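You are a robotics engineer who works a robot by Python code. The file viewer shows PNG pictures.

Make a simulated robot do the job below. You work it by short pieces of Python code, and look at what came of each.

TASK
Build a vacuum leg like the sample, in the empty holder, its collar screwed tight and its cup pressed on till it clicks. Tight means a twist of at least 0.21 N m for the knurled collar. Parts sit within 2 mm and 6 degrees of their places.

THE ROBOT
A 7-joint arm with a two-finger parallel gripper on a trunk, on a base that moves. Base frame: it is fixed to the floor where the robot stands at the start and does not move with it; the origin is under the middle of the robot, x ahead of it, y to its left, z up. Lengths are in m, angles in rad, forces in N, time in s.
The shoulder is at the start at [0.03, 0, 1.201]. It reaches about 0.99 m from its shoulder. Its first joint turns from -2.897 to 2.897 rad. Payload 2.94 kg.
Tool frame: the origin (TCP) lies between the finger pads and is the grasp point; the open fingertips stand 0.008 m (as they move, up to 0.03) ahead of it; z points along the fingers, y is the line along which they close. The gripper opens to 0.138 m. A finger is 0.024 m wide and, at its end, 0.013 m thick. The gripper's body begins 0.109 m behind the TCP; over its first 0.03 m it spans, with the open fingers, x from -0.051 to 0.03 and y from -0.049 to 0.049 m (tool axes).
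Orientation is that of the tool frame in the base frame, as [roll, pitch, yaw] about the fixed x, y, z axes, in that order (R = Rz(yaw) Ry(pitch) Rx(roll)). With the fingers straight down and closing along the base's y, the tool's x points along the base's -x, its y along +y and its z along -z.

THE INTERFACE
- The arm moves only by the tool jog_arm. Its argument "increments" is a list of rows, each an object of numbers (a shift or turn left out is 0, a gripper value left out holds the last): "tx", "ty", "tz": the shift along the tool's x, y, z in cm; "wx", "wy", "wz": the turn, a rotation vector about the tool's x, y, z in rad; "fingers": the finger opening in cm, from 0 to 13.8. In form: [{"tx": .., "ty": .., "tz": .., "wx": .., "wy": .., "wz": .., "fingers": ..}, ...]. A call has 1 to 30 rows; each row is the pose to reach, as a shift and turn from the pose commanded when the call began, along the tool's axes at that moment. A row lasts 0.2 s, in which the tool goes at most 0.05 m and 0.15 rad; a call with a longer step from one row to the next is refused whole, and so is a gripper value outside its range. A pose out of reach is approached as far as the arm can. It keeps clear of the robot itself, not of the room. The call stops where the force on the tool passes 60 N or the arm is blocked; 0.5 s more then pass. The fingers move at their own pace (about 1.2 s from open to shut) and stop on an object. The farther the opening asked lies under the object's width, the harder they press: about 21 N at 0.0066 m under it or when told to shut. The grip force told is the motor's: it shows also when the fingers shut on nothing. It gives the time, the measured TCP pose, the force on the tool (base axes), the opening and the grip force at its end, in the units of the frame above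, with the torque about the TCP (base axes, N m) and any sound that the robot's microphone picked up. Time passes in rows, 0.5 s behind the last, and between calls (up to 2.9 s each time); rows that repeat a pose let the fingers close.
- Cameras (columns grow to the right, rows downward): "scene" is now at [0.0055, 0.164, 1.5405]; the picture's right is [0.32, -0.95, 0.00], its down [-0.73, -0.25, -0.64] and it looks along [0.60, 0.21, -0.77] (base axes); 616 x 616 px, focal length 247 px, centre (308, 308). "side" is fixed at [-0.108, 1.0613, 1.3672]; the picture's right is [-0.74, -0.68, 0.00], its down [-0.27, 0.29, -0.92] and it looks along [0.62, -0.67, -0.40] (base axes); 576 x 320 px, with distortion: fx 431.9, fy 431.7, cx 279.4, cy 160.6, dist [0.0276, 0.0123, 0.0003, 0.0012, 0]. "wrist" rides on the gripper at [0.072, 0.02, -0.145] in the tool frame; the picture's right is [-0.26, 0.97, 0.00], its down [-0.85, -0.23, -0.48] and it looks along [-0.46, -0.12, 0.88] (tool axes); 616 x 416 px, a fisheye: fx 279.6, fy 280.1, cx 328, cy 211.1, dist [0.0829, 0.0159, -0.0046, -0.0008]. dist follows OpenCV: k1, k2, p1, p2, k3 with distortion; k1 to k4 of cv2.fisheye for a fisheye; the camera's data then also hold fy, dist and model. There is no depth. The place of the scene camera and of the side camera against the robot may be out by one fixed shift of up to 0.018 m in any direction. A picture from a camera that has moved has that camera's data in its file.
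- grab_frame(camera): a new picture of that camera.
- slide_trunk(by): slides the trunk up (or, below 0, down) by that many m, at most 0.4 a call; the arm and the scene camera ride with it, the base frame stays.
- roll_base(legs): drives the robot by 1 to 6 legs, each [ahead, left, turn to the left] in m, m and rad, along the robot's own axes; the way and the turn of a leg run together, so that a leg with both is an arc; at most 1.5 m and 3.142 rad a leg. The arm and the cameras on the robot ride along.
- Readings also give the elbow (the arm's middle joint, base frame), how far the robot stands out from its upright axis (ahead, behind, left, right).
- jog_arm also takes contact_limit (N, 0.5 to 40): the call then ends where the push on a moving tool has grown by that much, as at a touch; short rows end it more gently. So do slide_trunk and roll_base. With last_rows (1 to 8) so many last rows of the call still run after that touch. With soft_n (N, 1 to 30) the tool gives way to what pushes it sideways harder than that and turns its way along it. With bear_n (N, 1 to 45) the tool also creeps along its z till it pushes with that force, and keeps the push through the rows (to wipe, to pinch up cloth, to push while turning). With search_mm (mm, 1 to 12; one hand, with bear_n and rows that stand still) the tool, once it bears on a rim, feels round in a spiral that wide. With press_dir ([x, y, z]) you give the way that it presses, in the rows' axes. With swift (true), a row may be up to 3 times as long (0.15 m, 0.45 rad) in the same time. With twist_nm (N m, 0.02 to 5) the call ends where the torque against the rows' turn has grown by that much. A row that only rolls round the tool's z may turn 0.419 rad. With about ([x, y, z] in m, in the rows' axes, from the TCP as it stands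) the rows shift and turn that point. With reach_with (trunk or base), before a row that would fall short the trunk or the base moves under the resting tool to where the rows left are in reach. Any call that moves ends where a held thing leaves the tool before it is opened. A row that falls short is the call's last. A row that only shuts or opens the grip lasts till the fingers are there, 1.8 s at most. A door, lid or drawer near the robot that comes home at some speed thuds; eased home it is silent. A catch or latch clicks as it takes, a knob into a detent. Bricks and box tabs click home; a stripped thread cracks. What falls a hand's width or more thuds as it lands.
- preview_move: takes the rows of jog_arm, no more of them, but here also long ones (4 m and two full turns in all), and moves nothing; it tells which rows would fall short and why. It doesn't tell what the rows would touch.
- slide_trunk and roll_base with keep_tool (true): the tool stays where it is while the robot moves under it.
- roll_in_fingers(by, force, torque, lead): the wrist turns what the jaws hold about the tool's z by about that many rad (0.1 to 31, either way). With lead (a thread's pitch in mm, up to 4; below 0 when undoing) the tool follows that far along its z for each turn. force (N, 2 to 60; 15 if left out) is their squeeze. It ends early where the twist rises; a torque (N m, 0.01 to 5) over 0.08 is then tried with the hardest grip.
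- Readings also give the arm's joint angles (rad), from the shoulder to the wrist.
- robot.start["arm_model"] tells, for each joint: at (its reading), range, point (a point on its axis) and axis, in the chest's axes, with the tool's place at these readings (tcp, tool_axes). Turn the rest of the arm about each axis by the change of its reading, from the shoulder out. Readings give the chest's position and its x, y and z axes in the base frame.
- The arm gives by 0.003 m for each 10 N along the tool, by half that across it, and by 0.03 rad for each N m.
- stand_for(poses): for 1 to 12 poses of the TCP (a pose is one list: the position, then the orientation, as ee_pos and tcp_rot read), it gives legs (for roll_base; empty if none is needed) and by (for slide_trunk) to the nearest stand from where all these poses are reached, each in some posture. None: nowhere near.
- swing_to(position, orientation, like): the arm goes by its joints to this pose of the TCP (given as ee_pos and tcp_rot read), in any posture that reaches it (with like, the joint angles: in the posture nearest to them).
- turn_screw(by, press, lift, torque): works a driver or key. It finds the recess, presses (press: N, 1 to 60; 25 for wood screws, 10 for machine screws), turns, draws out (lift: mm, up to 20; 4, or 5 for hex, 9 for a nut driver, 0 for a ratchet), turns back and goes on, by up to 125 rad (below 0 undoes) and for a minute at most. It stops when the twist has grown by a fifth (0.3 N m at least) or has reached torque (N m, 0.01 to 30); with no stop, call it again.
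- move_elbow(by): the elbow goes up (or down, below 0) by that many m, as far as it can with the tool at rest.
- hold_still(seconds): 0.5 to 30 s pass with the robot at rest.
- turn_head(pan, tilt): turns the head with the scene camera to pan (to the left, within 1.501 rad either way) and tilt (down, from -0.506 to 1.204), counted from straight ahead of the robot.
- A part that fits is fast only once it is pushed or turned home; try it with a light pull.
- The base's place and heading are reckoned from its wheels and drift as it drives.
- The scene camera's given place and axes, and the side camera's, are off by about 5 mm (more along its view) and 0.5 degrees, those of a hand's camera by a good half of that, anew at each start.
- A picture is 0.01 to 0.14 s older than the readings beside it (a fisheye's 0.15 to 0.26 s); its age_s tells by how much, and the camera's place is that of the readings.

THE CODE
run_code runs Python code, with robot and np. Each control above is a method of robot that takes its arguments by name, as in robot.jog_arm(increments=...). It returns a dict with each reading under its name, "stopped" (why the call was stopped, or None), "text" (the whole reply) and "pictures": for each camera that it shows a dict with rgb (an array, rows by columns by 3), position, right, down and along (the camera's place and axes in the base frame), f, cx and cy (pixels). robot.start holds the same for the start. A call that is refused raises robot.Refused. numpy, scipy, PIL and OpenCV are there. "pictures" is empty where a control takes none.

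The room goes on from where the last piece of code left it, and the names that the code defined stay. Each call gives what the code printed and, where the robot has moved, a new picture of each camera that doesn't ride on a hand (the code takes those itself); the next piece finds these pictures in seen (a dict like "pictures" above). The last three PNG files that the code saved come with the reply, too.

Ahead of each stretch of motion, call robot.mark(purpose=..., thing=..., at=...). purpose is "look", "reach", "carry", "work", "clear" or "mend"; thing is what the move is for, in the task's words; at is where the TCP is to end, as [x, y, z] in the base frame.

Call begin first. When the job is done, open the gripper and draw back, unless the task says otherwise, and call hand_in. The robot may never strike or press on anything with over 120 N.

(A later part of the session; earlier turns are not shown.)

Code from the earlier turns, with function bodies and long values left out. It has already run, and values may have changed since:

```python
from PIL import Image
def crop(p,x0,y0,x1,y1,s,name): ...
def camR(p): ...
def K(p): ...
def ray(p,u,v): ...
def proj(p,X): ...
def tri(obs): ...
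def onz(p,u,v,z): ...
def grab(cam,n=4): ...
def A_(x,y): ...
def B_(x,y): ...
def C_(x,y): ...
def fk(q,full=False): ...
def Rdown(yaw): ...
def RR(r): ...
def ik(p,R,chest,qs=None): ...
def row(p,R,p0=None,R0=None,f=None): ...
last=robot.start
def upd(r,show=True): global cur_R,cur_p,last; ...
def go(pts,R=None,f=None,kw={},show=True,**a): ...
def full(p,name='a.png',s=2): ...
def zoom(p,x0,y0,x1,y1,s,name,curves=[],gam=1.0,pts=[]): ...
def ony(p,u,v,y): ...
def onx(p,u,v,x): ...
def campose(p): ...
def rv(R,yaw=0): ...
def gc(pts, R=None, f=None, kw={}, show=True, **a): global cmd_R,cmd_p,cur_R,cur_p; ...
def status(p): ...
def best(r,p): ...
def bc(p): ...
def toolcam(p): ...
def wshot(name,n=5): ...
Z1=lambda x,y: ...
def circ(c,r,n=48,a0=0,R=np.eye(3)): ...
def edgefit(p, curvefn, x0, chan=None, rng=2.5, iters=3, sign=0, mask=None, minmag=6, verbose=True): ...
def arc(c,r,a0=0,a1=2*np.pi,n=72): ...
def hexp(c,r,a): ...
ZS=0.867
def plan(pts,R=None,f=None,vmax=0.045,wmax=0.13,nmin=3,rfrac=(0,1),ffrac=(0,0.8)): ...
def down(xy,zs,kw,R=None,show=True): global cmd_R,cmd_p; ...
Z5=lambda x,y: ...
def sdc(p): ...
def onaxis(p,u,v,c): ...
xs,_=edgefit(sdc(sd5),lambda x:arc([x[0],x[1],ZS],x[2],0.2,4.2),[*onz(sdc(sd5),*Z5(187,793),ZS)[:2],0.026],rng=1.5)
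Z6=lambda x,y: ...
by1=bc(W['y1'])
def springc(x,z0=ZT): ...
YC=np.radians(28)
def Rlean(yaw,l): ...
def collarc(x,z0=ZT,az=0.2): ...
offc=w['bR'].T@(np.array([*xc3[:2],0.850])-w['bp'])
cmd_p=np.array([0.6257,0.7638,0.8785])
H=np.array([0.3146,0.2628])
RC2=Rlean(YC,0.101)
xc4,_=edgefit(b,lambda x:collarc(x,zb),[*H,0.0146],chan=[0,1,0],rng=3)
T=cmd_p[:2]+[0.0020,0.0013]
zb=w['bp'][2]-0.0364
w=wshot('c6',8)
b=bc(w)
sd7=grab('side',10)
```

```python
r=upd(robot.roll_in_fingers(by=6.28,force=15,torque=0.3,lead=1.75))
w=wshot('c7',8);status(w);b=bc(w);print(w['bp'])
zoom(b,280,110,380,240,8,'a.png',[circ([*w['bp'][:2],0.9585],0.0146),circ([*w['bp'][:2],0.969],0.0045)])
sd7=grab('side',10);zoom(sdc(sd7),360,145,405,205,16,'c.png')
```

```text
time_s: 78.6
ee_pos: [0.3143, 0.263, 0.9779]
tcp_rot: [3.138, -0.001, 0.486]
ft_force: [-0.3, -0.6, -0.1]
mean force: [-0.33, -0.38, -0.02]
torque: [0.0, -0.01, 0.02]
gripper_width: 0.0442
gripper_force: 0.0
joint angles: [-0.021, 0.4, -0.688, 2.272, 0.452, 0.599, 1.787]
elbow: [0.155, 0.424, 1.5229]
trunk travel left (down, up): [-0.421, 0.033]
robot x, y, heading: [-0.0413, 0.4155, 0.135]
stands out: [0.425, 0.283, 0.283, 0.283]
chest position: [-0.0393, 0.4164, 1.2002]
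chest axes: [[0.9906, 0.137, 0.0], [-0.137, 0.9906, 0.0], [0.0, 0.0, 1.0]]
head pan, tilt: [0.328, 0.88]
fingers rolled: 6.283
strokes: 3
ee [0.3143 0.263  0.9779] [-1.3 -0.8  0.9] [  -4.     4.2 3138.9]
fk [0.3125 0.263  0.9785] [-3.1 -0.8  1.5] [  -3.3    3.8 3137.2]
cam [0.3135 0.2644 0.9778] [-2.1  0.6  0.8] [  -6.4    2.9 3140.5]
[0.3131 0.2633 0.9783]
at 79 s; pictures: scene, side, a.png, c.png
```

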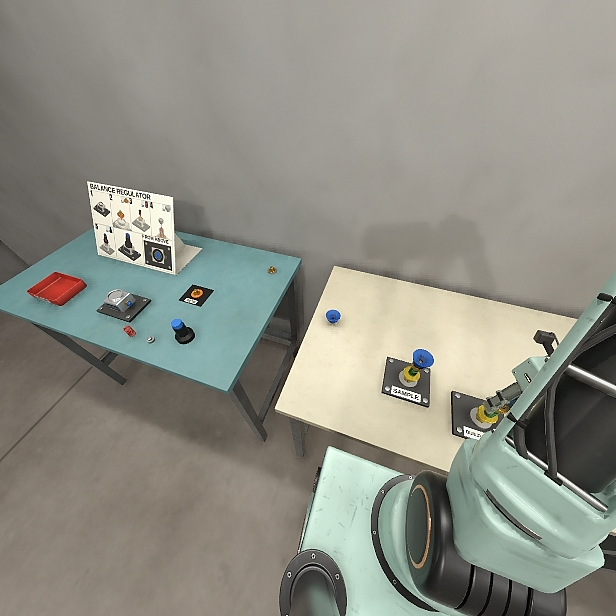

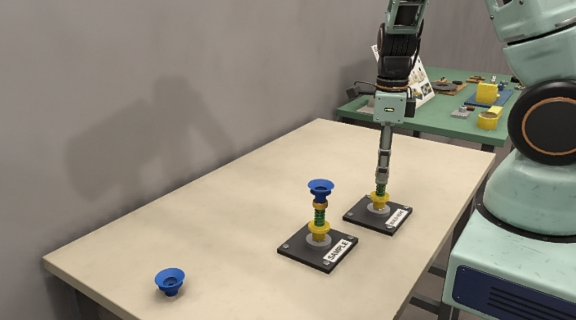

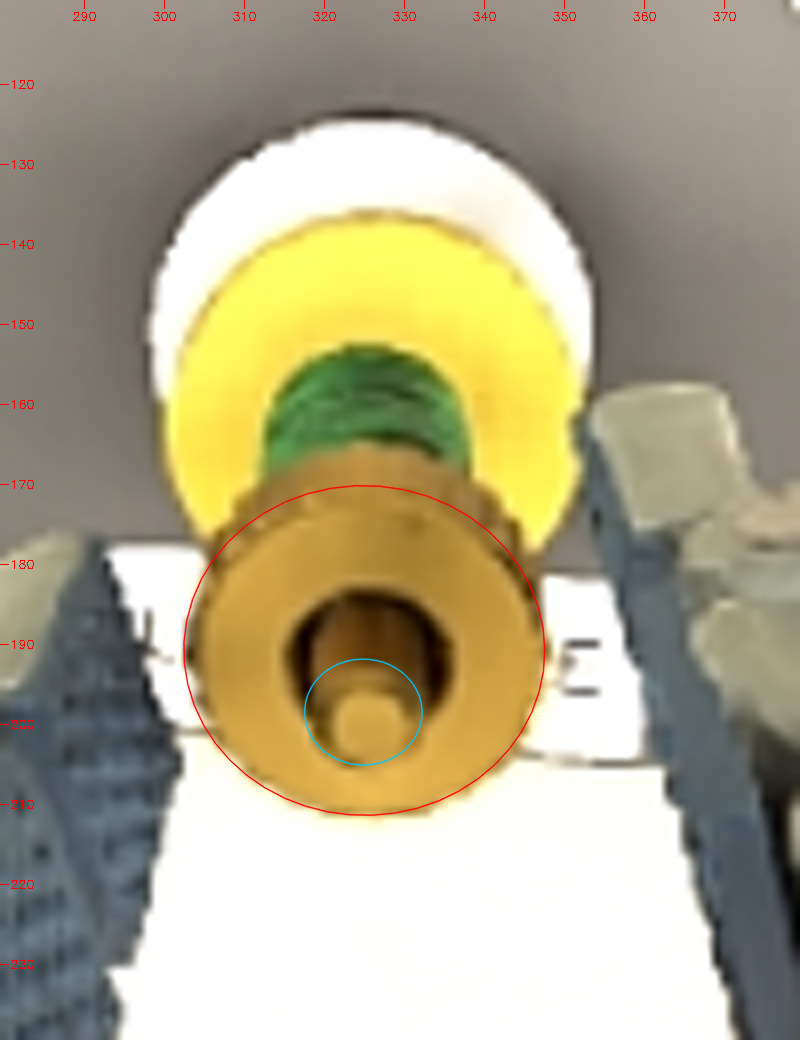

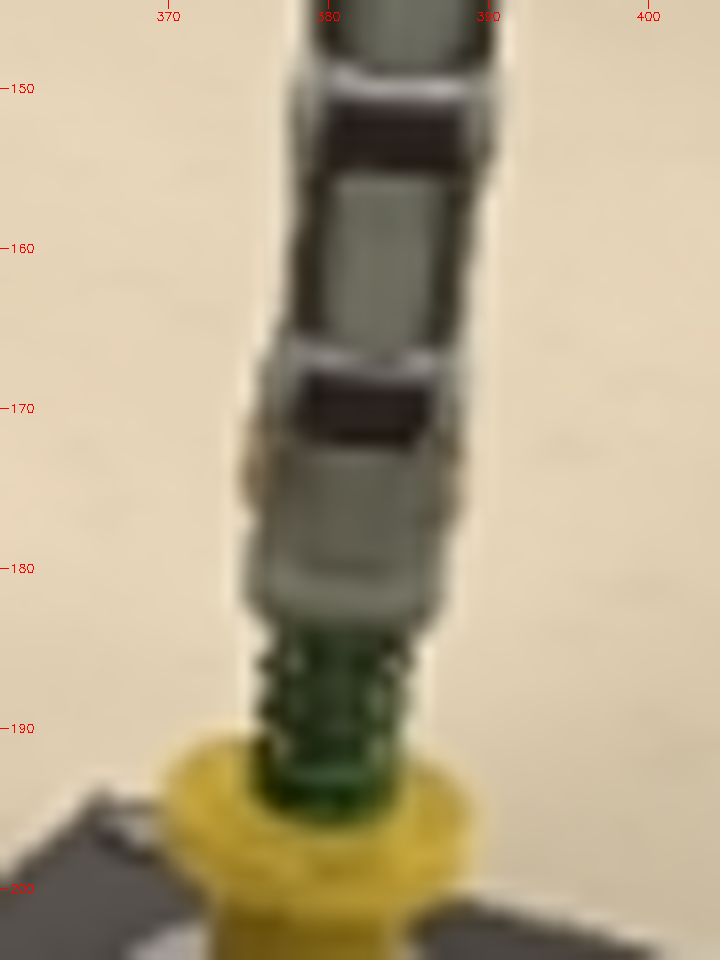

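```python
r=upd(robot.roll_in_fingers(by=22,force=15,torque=0.3,lead=1.75))
w=wshot('c8',8);status(w);b=bc(w);print(w['bp'])
zoom(b,280,110,380,240,8,'a.png',[circ([*w['bp'][:2],0.954],0.0146),circ([*w['bp'][:2],0.969],0.0045)])
sd7=grab('side',10);zoom(sdc(sd7),360,145,405,205,16,'c.png')
```

```text
time_s: 125.5
ee_pos: [0.3139, 0.2612, 0.9737]
tcp_rot: [-3.13, 0.0, 1.222]
ft_force: [0.4, 0.3, -0.2]
mean force: [0.17, 0.36, 0.0]
torque: [-0.01, 0.0, -0.02]
gripper_width: 0.0442
gripper_force: 0.0
joint angles: [0.094, 0.393, -0.559, 2.26, 0.372, 0.588, 1.124]
elbow: [0.1552, 0.4072, 1.5196]
trunk travel left (down, up): [-0.42, 0.033]
robot x, y, heading: [-0.0413, 0.4155, 0.135]
stands out: [0.404, 0.283, 0.283, 0.283]
chest position: [-0.0392, 0.4164, 1.2002]
chest axes: [[0.9906, 0.1369, 0.0], [-0.1369, 0.9906, 0.0], [0.0, 0.0, 1.0]]
head pan, tilt: [0.328, 0.88]
fingers rolled: 19.129
strokes: 8
stopped: the twist at the wrist rose to the torque asked for
ee [0.3139 0.2612 0.9737] [-1.7 -2.6 -3.3] [  -11.3     9.8 -2408.3]
fk [0.3127 0.2626 0.9737] [-2.9 -1.2 -3.3] [  -11.8    10.2 -2409.8]
cam [0.3139 0.2637 0.9743] [-1.7 -0.1 -2.7] [   -8.6    11.1 -2408.3]
[0.3132 0.2625 0.9738]
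at 125 s; pictures: scene, side, a.png, c.png
```

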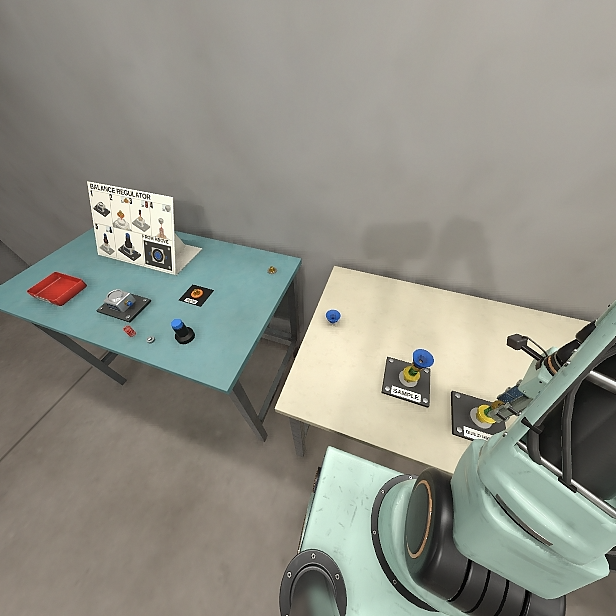

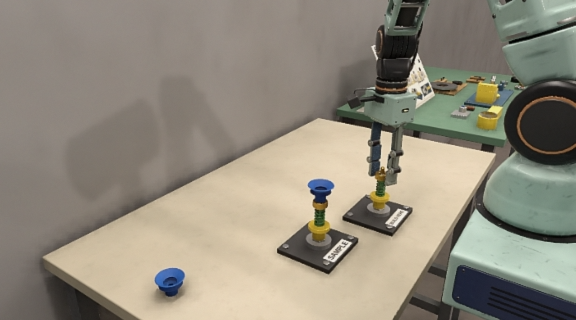

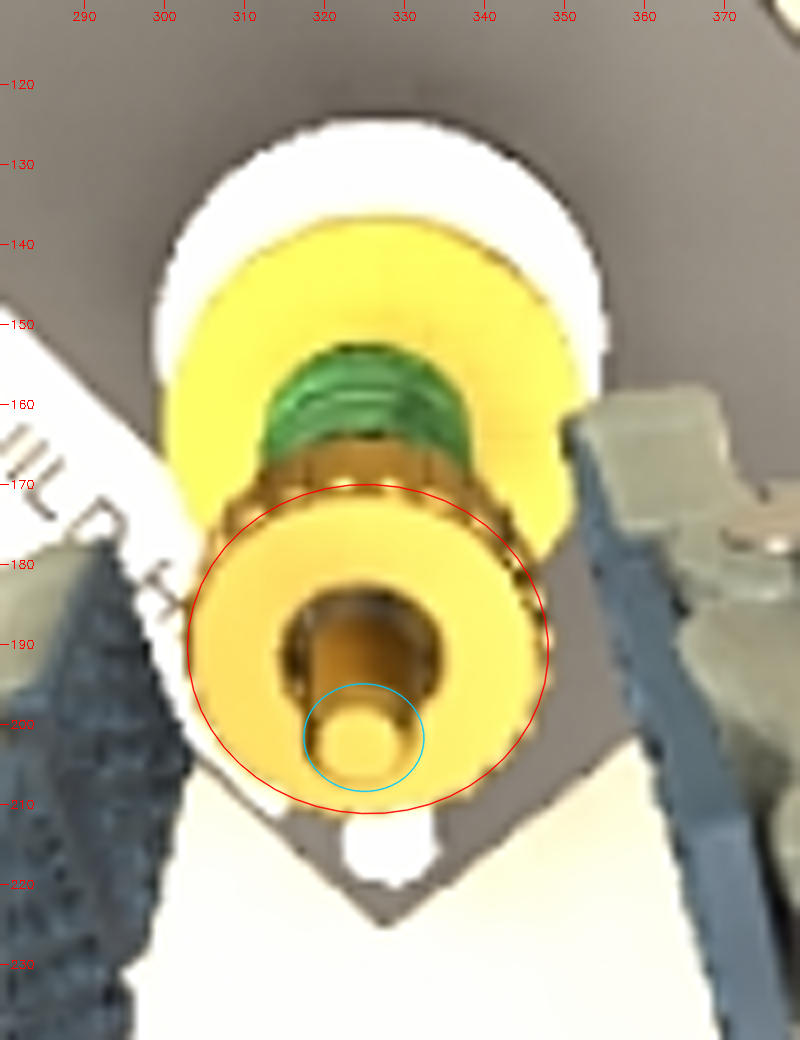

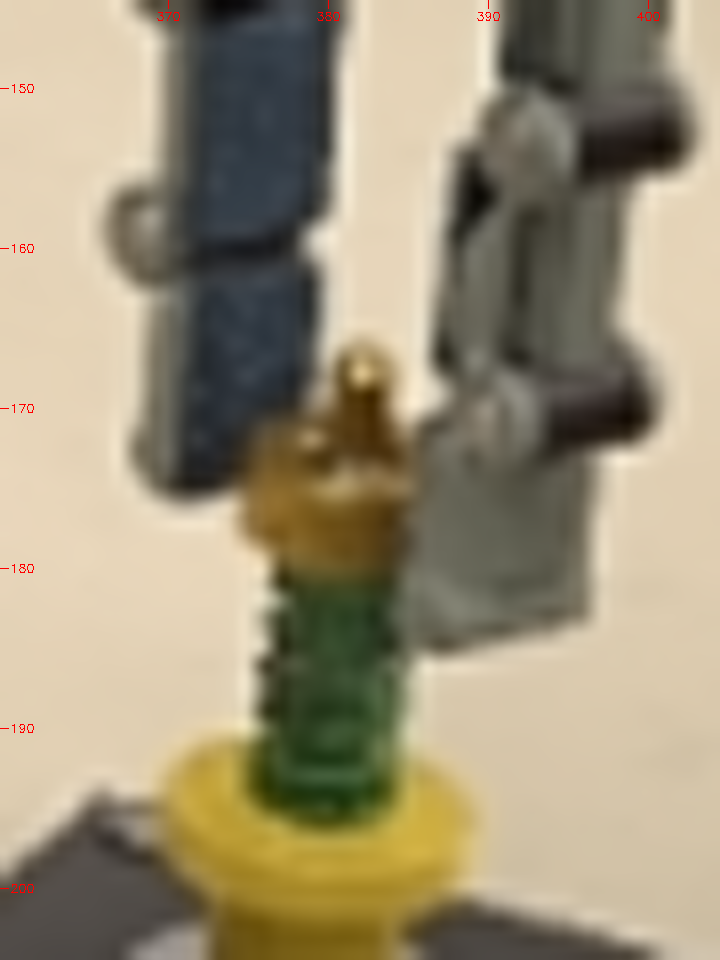

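```python
s7=sdc(sd7);Hs=np.array([0.315,0.2632]);S=xs[:2]
def near_z(p,c,r,z0,chan,half=0.5):
    az=np.arctan2(p['position'][1]-c[1],p['position'][0]-c[0])
    return edgefit(p,lambda x:arc([c[0],c[1],x[0]],r,az-half,az+half,20),[z0],chan=chan,rng=2,minmag=3)[0]
for c in (Hs,S):
    near_z(s7,c,0.0148,0.943,[1,-0.5,0])
def mdl(c): return [circ([*c,0.942],0.0148),circ([*c,0.954],0.0148),circ([*c,0.898],0.0217),circ([*c,0.969],0.0045)]
zoom(s7,360,155,405,215,12,'a.png',mdl(Hs));a=np.array(Image.open('a.png'))
zoom(s7,297,175,342,235,12,'a.png',mdl(S)+[circ([*S,0.9904],0.0265),circ([*S,0.9778],0.021),circ([*S,0.956],0.011)]);Image.fromarray(np.hstack([a,np.array(Image.open('a.png'))])).save('a.png')
for z in (0.876,0.880):
    xu,_=edgefit(by1,lambda x:arc([x[0],x[1],z],x[2],-0.2,2.6),[*onz(by1,540.5,151,z)[:2],0.0265],chan=[1,0,0],rng=3)
    xv,_=edgefit(s7,lambda x:arc([x[0],x[1],z],x[2],-2.1,1.0),[*onz(s7,*B_(539,705),z)[:2],0.0265],chan=[1,0,0],rng=3)
c=xv[:2]
zoom(s7,148,260,193,305,18,'b.png',[circ([*c,0.880],xv[2]),circ([*c,0.867],0.021),circ([*c,0.845],0.011)]);a=np.array(Image.open('b.png'))
zoom(s7,148,260,193,305,18,'b.png',gam=0.6);Image.fromarray(np.hstack([a,np.array(Image.open('b.png'))])).save('b.png')
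full(w,'c.png')
```

```text
fit [0.9433] n 19 rms 0.21
fit [0.9433] n 20 rms 0.08
fit [0.449  0.7437 0.0255] n 72 rms 0.14
fit [0.4502 0.7398 0.0253] n 72 rms 0.11
fit [0.4479 0.74   0.025 ] n 72 rms 0.14
fit [0.4457 0.7424 0.0251] n 72 rms 0.11
at 125 s; pictures: a.png, b.png, c.png
```

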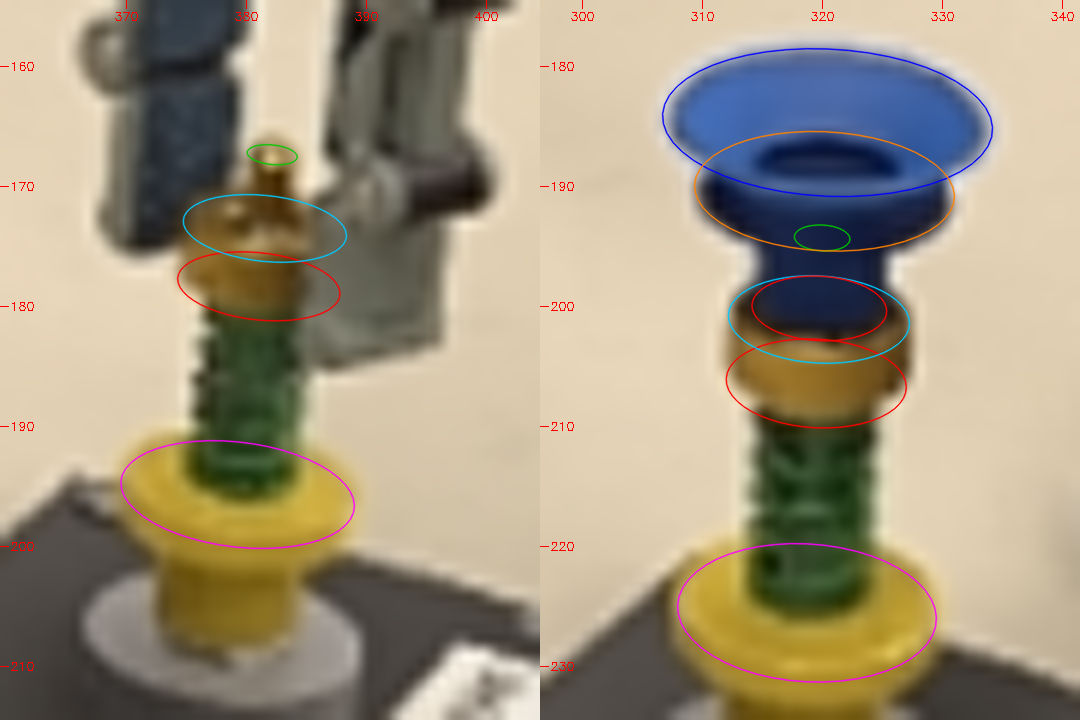

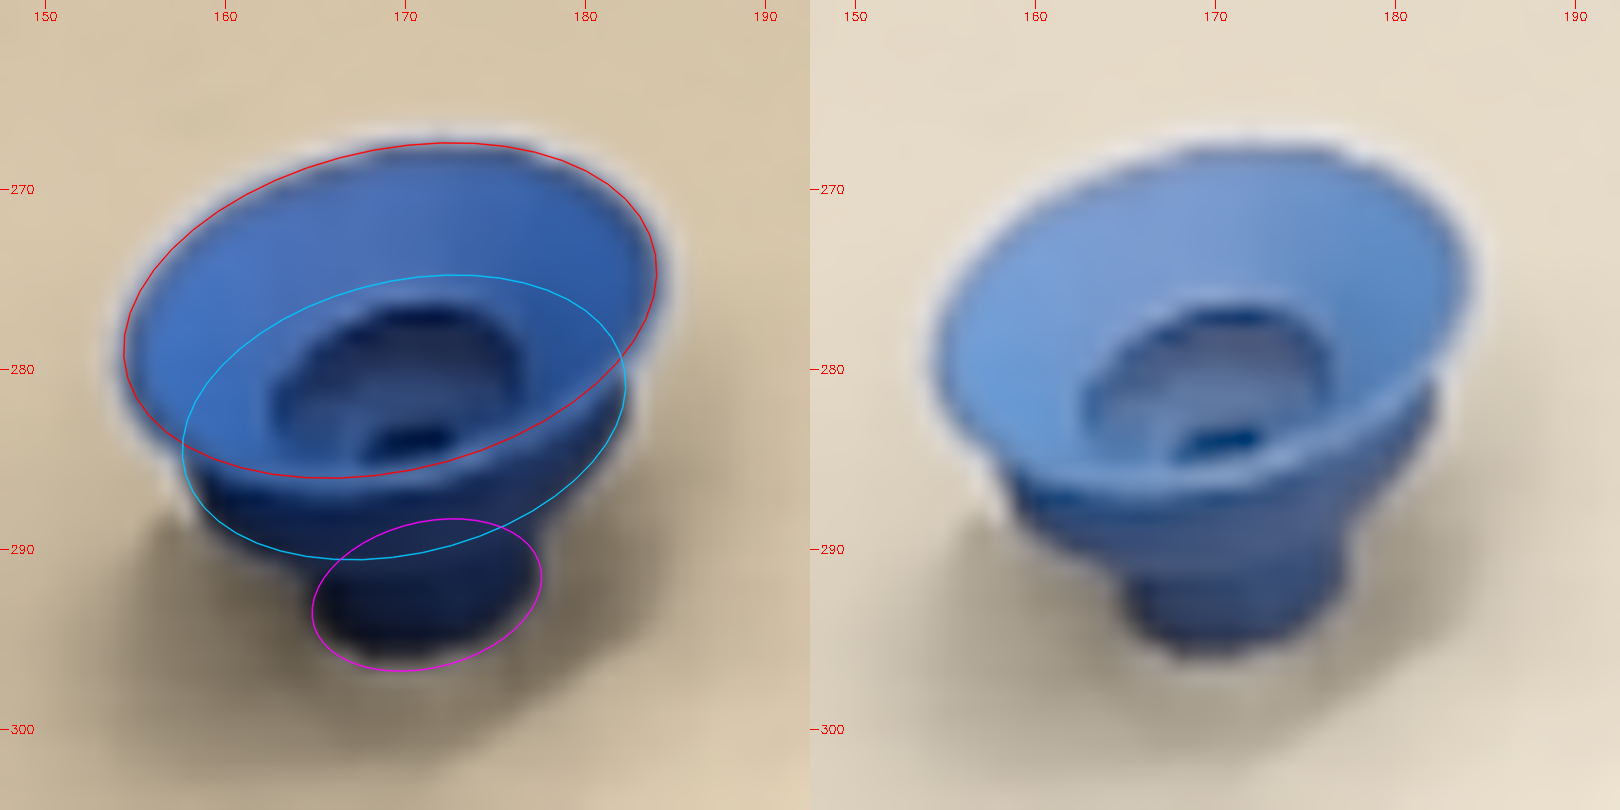

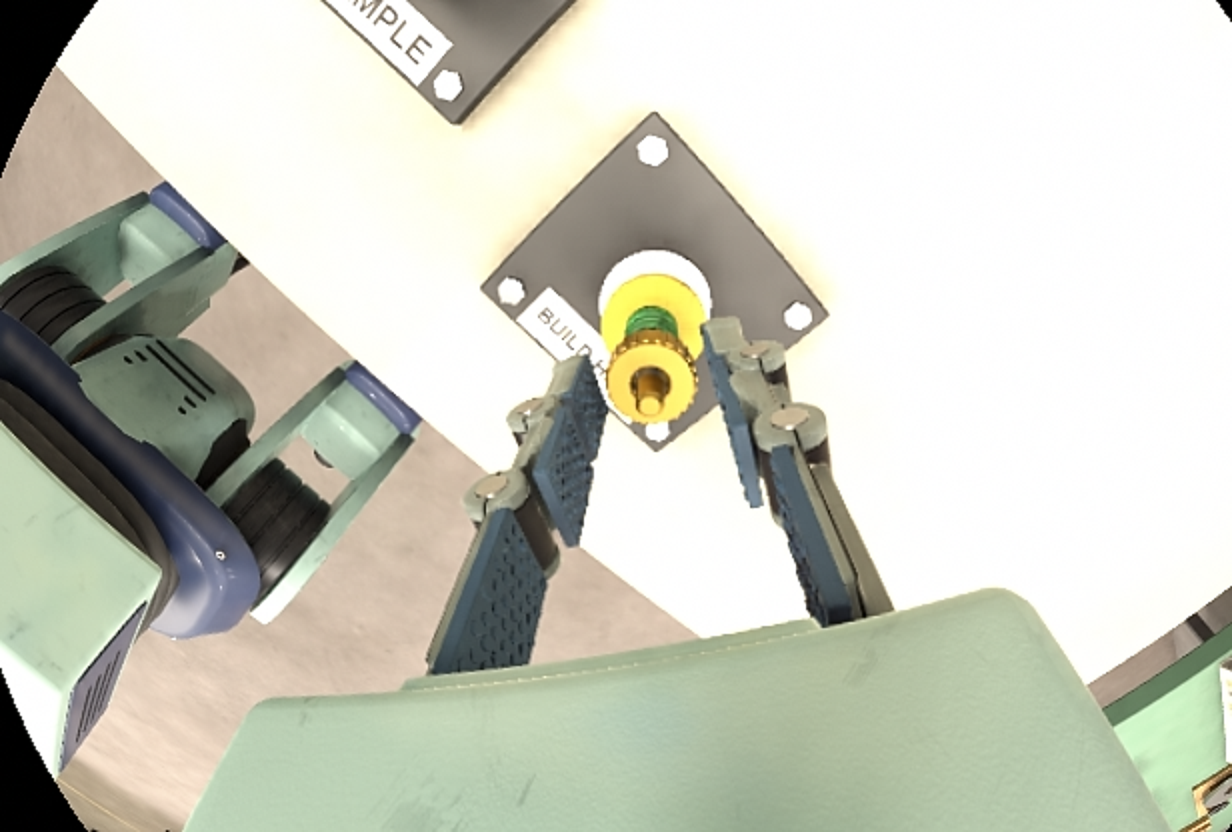

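```python
cmd_p=w['bp']+[0.0007,0.0005,-0.002];cmd_R=w['bR'].copy()
print(rv(cmd_R,np.radians(-110)))
CU=np.array([0.448,0.7413]);YU=np.radians(-25)
robot.mark(purpose='reach',thing='cup',at=[*CU,0.898])
gc([[*cmd_p[:2],1.05],[0.34,0.28,1.065],[0.50,0.46,1.06],[*CU,1.03],[*CU,0.935]],Rdown(YU),f=6.8,rfrac=(0.1,0.85),ffrac=(0.15,0.8),show=False)
w=wshot('u1',8);status(w);b=bc(w);print(last['stopped'],last['joint angles'],w['bp']);full(w)
ZU=0.879
xu,_=edgefit(b,lambda x:arc([x[0],x[1],ZU],x[2]),[*CU,0.025],chan=[1,0,0],rng=6,iters=5)
zoom(b,280,130,375,220,10,'b.png',[circ([*xu[:2],ZU],xu[2])])
sd9=grab('side',10);zoom(sdc(sd9),300,155,410,255,9,'c.png')
```

```text
[ 0.0044  0.0109 -0.0006]
ee [0.4454 0.7435 0.9362] [-2.6  2.2  1.2] [-1.9  2.   2.7]
fk [0.4457 0.743  0.9369] [-2.3  1.7  1.9] [-2.6  2.3  5.3]
cam [0.4457 0.7418 0.9382] [-2.3  0.5  3.2] [-1.1  3.9  6.1]
None [-0.55, 0.803, -0.103, 1.534, 0.101, 0.813, 0.977] [0.4456 0.7429 0.937 ]
fit [0.4465 0.7435 0.0251] n 72 rms 0.16
at 130 s; pictures: scene, side, a.png, b.png, c.png
```

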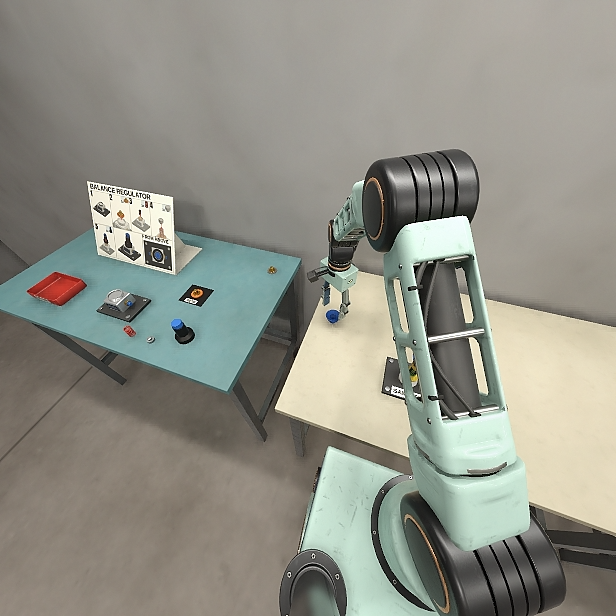

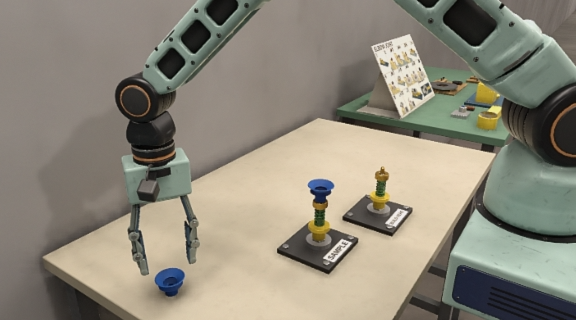

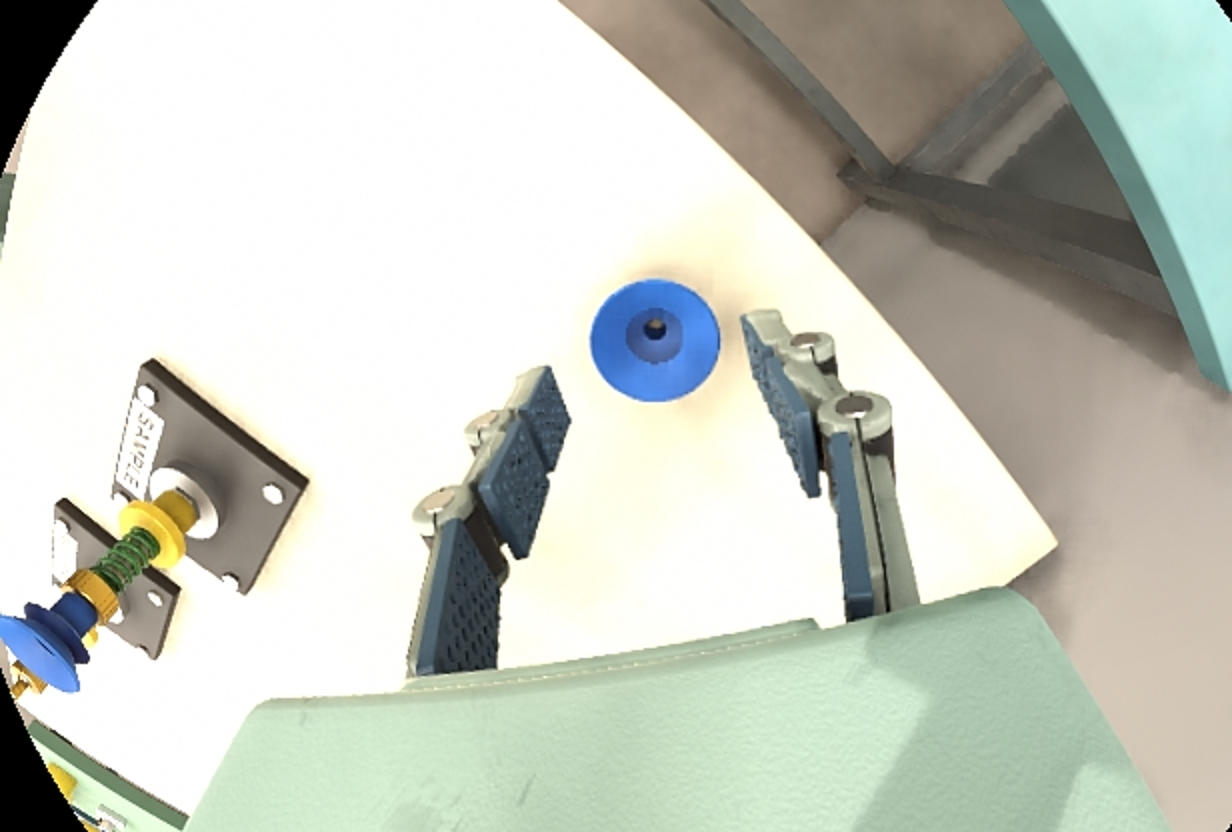

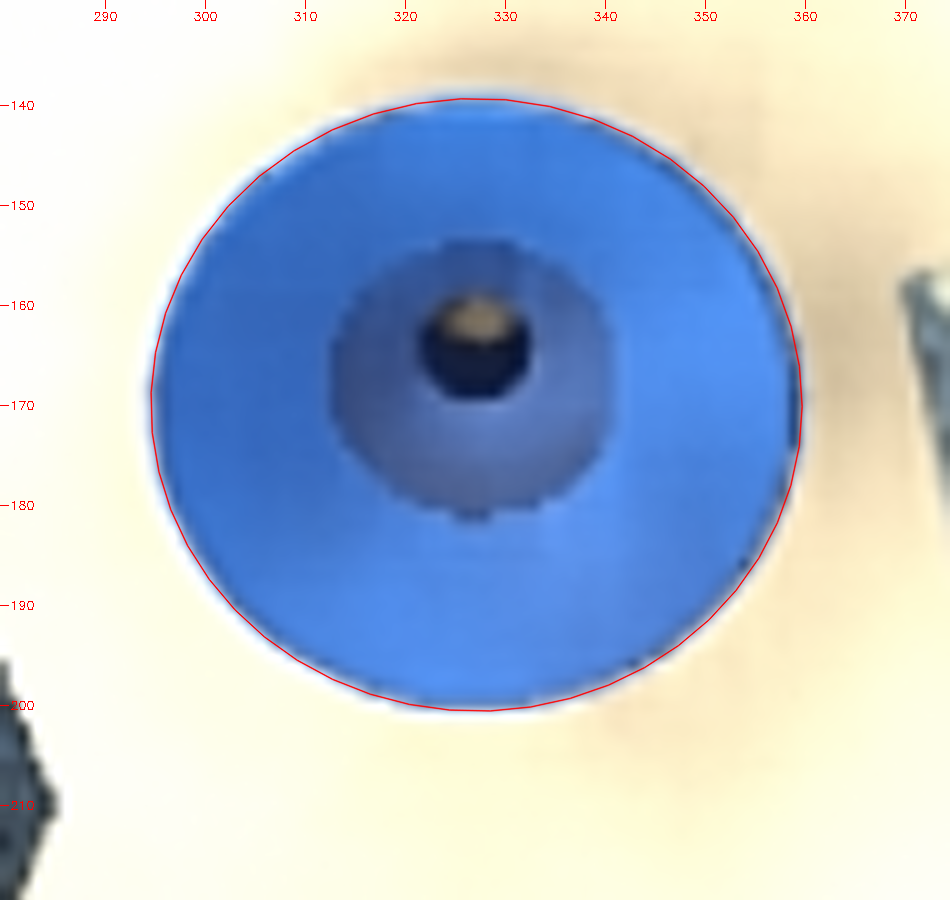

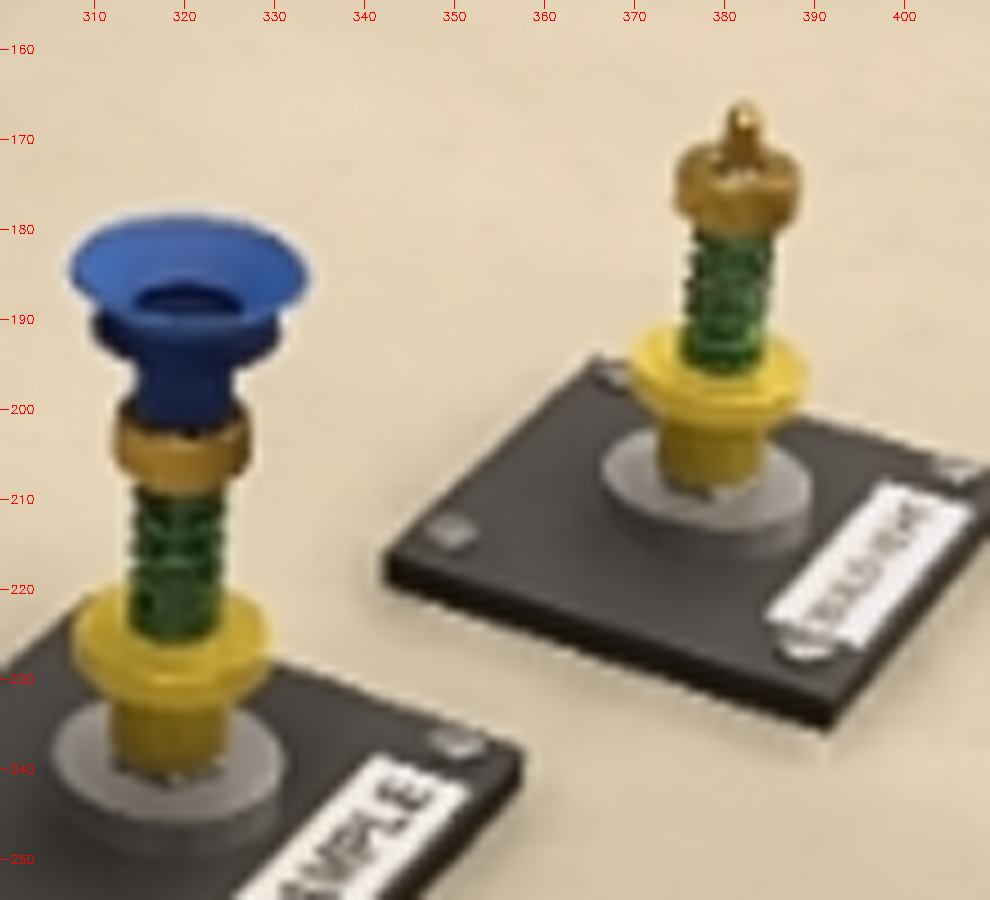

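```python
tgt=xu[:2]-(w['bp'][:2]-cmd_p[:2])
gc([[*tgt,0.92],[*tgt,0.8955]],f=6.0,vmax=0.025,show=False)
w=wshot('u2',6);status(w);b=bc(w)
xu2,_=edgefit(b,lambda x:arc([x[0],x[1],ZU],x[2]),xu,chan=[1,0,-.5],rng=4,iters=4)
print(w['bp'])
if np.linalg.norm(xu2[:2]-w['bp'][:2])<0.0018:
    r=upd(robot.jog_arm(increments=[{'fingers':4.0}]))
    w=wshot('u3',6);b=bc(w)
zoom(b,270,140,390,245,8,'a.png',[circ([*xu2[:2],ZU],xu2[2])])
```

```text
ee [0.4469 0.7437 0.8978] [-2.   1.8  2.3] [-1.1  3.8  2.7]
fk [0.446  0.7422 0.8974] [-2.9  0.3  1.9] [-2.2  4.9  3.8]
cam [0.448  0.7431 0.898 ] [-0.9  1.2  2.5] [-1.1  4.   5.1]
fit [0.4458 0.7433 0.025 ] n 72 rms 0.17
[0.4466 0.7427 0.8976]
time_s: 131.2
ee_pos: [0.4468, 0.7438, 0.8981]
tcp_rot: [-3.139, -0.003, 2.708]
ft_force: [-0.2, 0.0, 0.0]
mean force: [0.28, -0.05, -0.08]
torque: [-0.02, -0.01, 0.02]
gripper_width: 0.0505
gripper_force: 20.6
joint angles: [-0.543, 0.876, -0.096, 1.529, 0.11, 0.747, 0.97]
elbow: [0.2252, 0.6064, 1.4066]
joints allow a turn about the tool's z of: [2.618, -4.712]
trunk travel left (down, up): [-0.42, 0.033]
robot x, y, heading: [-0.0413, 0.4155, 0.135]
stands out: [0.578, 0.283, 0.335, 0.283]
chest position: [-0.0392, 0.4164, 1.2001]
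chest axes: [[0.9906, 0.1369, 0.0], [-0.1369, 0.9906, 0.0], [0.0, 0.0, 1.0]]
head pan, tilt: [0.328, 0.88]
at 131 s; pictures: scene, side, a.png
```

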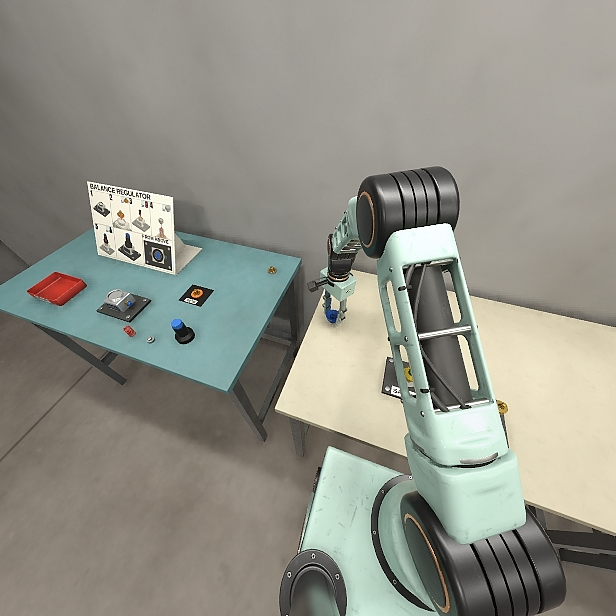

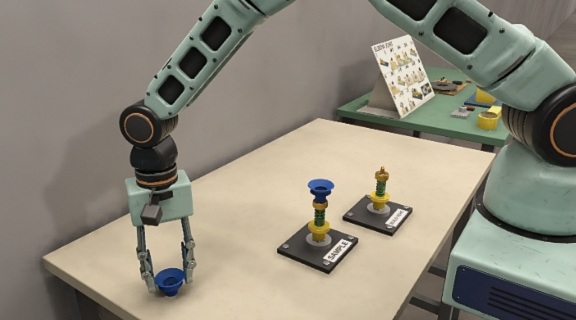

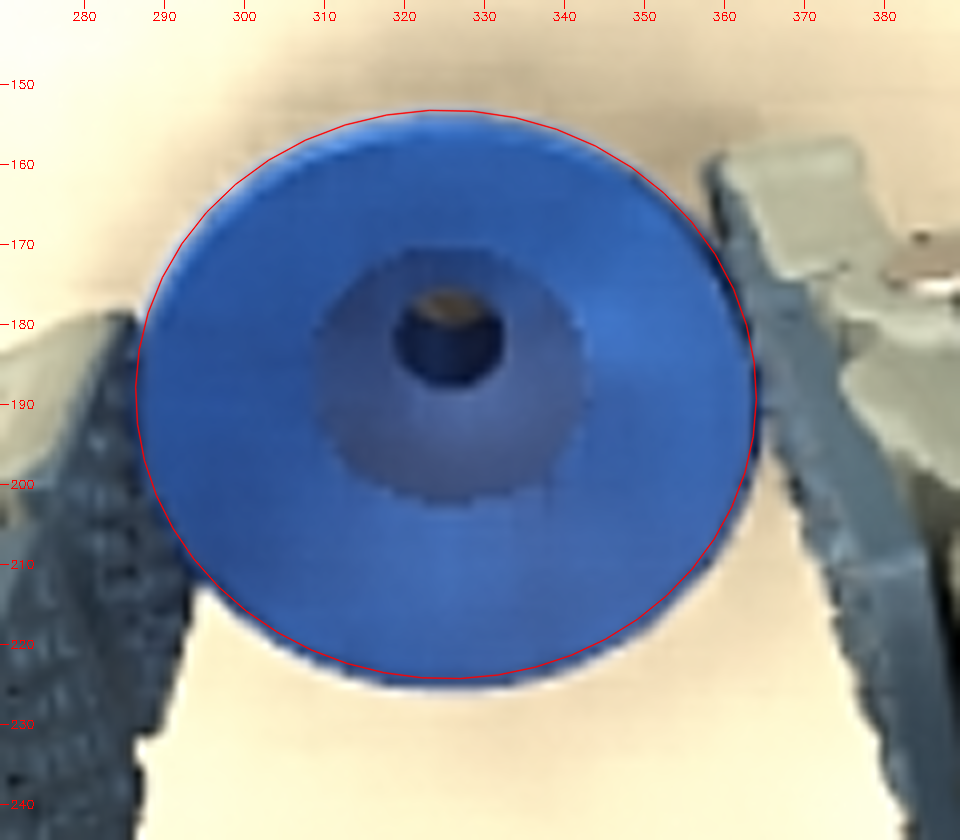

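```python
robot.mark(purpose='carry',thing='cup',at=[*H,1.02])
T=[0.3163,0.2628]
gc([[*cmd_p[:2],0.99],[0.50,0.46,1.08],[*T,1.085],[*T,1.029]],Rdown(np.radians(28)),rfrac=(0.1,0.85),show=False)
w=wshot('u4',8);status(w);b=bc(w);print(last['stopped'],last['gripper_width'],last['gripper_force'],last['ft_force'],w['bp'])
zt=w['bp'][2]-0.0186
xu4,_=edgefit(b,lambda x:arc([x[0],x[1],zt],x[2]),[*w['bp'][:2],0.025],chan=[1,0,-.5],rng=3)
x1,E1=edgefit(b,lambda x:arc([x[0],x[1],ZS],0.0263),[*H],mask=lambda uv:uv[:,1]<138,rng=3)
zoom(b,270,105,390,245,7,'a.png',[circ([*xu4[:2],zt],xu4[2]),circ([*x1,ZS],0.0263),circ([*x1,0.9433],0.0146),circ([*xu4[:2],zt-0.0195],0.0045)])
sd7=grab('side',12);zoom(sdc(sd7),360,135,405,195,16,'c.png',[circ([*Hs,zt],0.025),circ([*Hs,zt-0.034],0.0105),circ([*Hs,0.969],0.0045)])
```

```text
ee [0.3167 0.2622 1.0313] [ 0.4 -0.6  2.3] [0.8 6.1 0.9]
fk [0.3155 0.2631 1.0303] [-0.8  0.3  1.3] [-1.2  5.6  1.6]
cam [0.3145 0.2631 1.0303] [-1.8  0.3  1.3] [-1.6  5.6  3.4]
None 0.0505 20.4 [-0.1, -1.0, -0.6] [0.3156 0.2629 1.0305]
fit [0.3151 0.263  0.0253] n 72 rms 0.31
fit [0.313  0.2637] n 36 rms 0.19
at 135 s; pictures: scene, side, a.png, c.png
```

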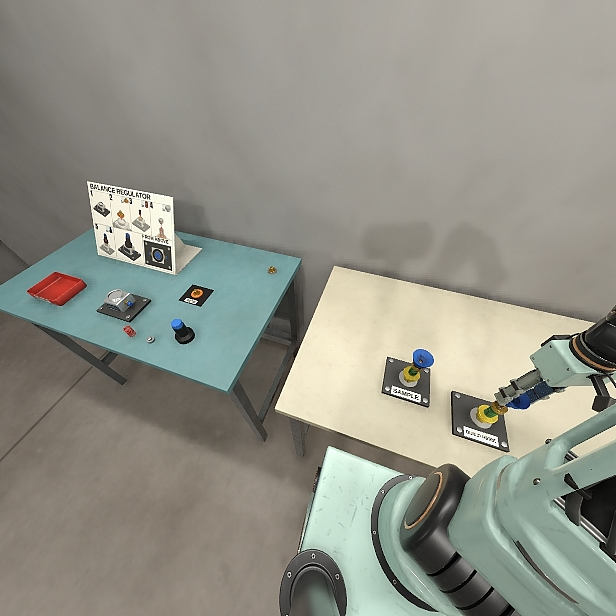

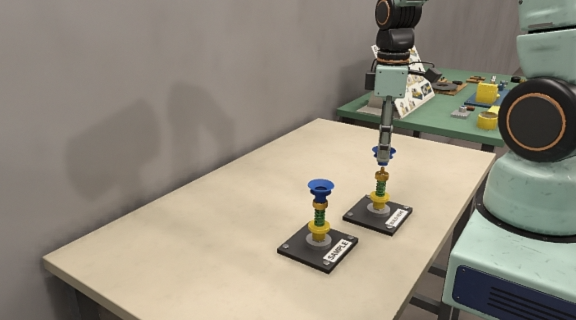

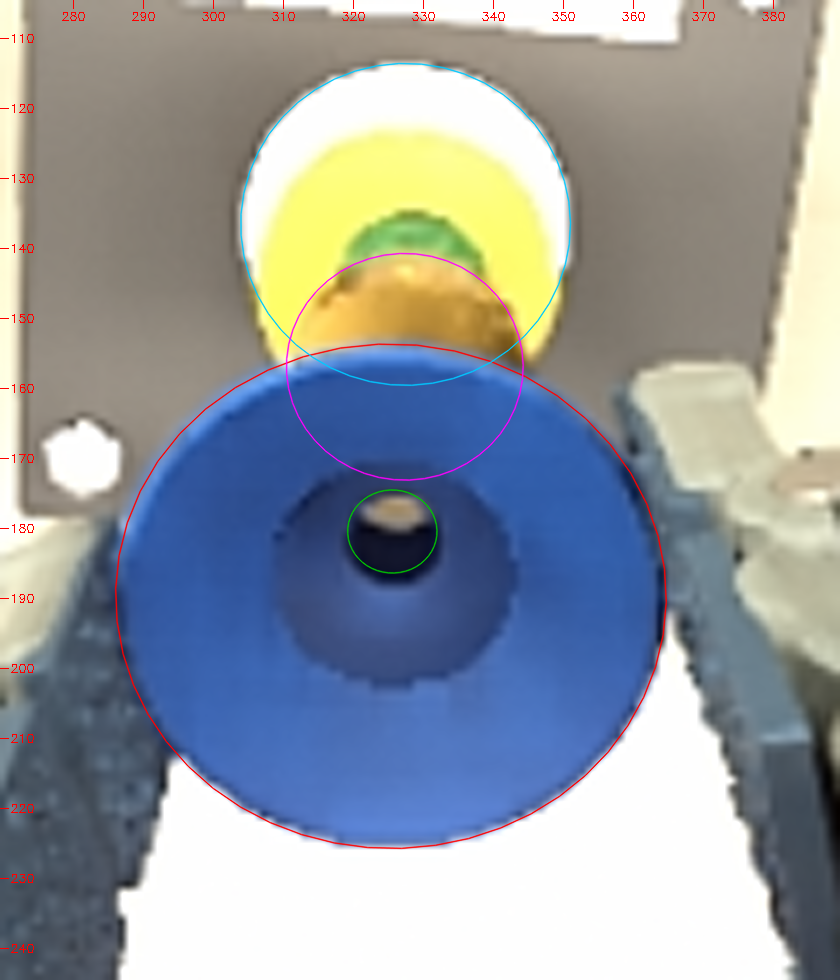

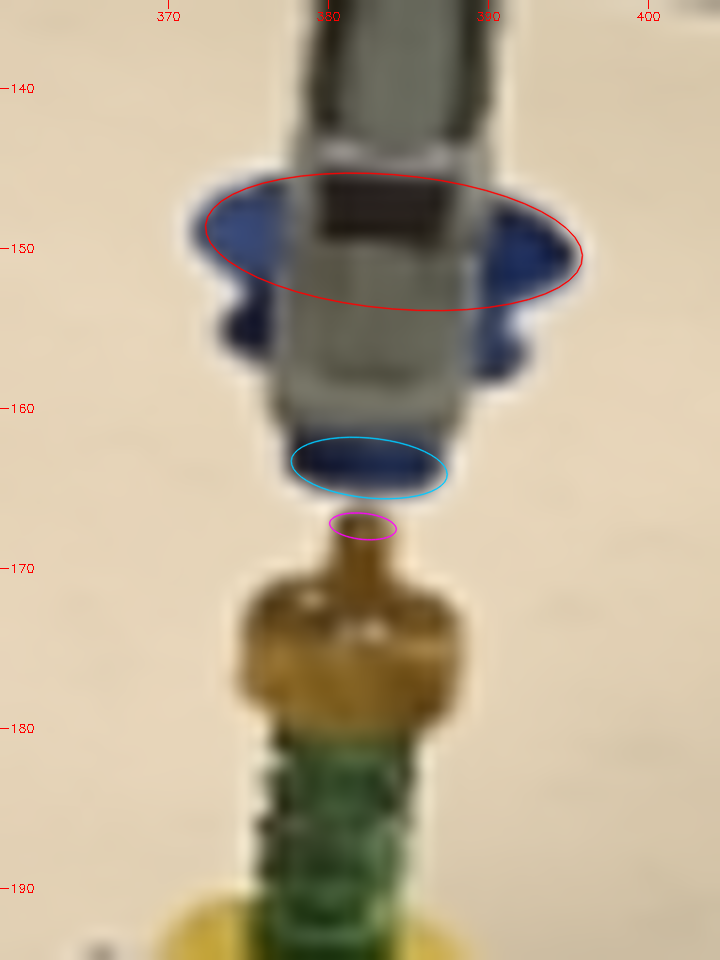

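```python
T=cmd_p[:2]+[-0.0013,0.0008]
r=down(T,list(np.linspace(1.027,1.003,11)),dict(contact_limit=4))
w=wshot('u5',8);status(w);b=bc(w)
zt=w['bp'][2]-0.0186;print('rim',zt)
zoom(b,270,105,390,245,7,'a.png')
sd7=grab('side',12);zoom(sdc(sd7),360,135,405,195,16,'c.png',[circ([*Hs,zt],0.025),circ([*Hs,0.9904],0.025)])
```

```text
time_s: 136.7
ee_pos: [0.3152, 0.2636, 1.0224]
tcp_rot: [3.141, -0.006, -2.653]
ft_force: [0.0, 0.4, 0.4]
torque: [0.01, 0.03, 0.0]
gripper_width: 0.0505
gripper_force: 21.1
joint angles: [0.445, 0.225, -0.154, 2.232, 0.049, 0.691, -0.984]
elbow: [0.0996, 0.3809, 1.5447]
joints allow a turn about the tool's z of: [5.061, -2.094]
trunk travel left (down, up): [-0.42, 0.033]
robot x, y, heading: [-0.0413, 0.4155, 0.135]
stands out: [0.385, 0.283, 0.283, 0.283]
chest position: [-0.0393, 0.4164, 1.2001]
chest axes: [[0.9906, 0.1369, 0.0001], [-0.1369, 0.9906, 0.0], [-0.0001, 0.0, 1.0]]
head pan, tilt: [0.328, 0.88]
stopped in row 6: the force on the tool changed by as much as was asked; the commanded pose now lies on the row's line, as far along as the tool got
ee [0.3152 0.2636 1.0224] [ 0.2  0.  19.4] [-2.3  5.6 -0.1]
fk [0.3147 0.2633 1.0228] [-0.3 -0.3 19.8] [-1.3  4.2 -0.5]
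cam [0.3142 0.2635 1.0224] [-0.8 -0.1 19.4] [-1.7  6.7  1.9]
rim 1.0040519812613509
at 137 s; pictures: scene, side, a.png, c.png
```

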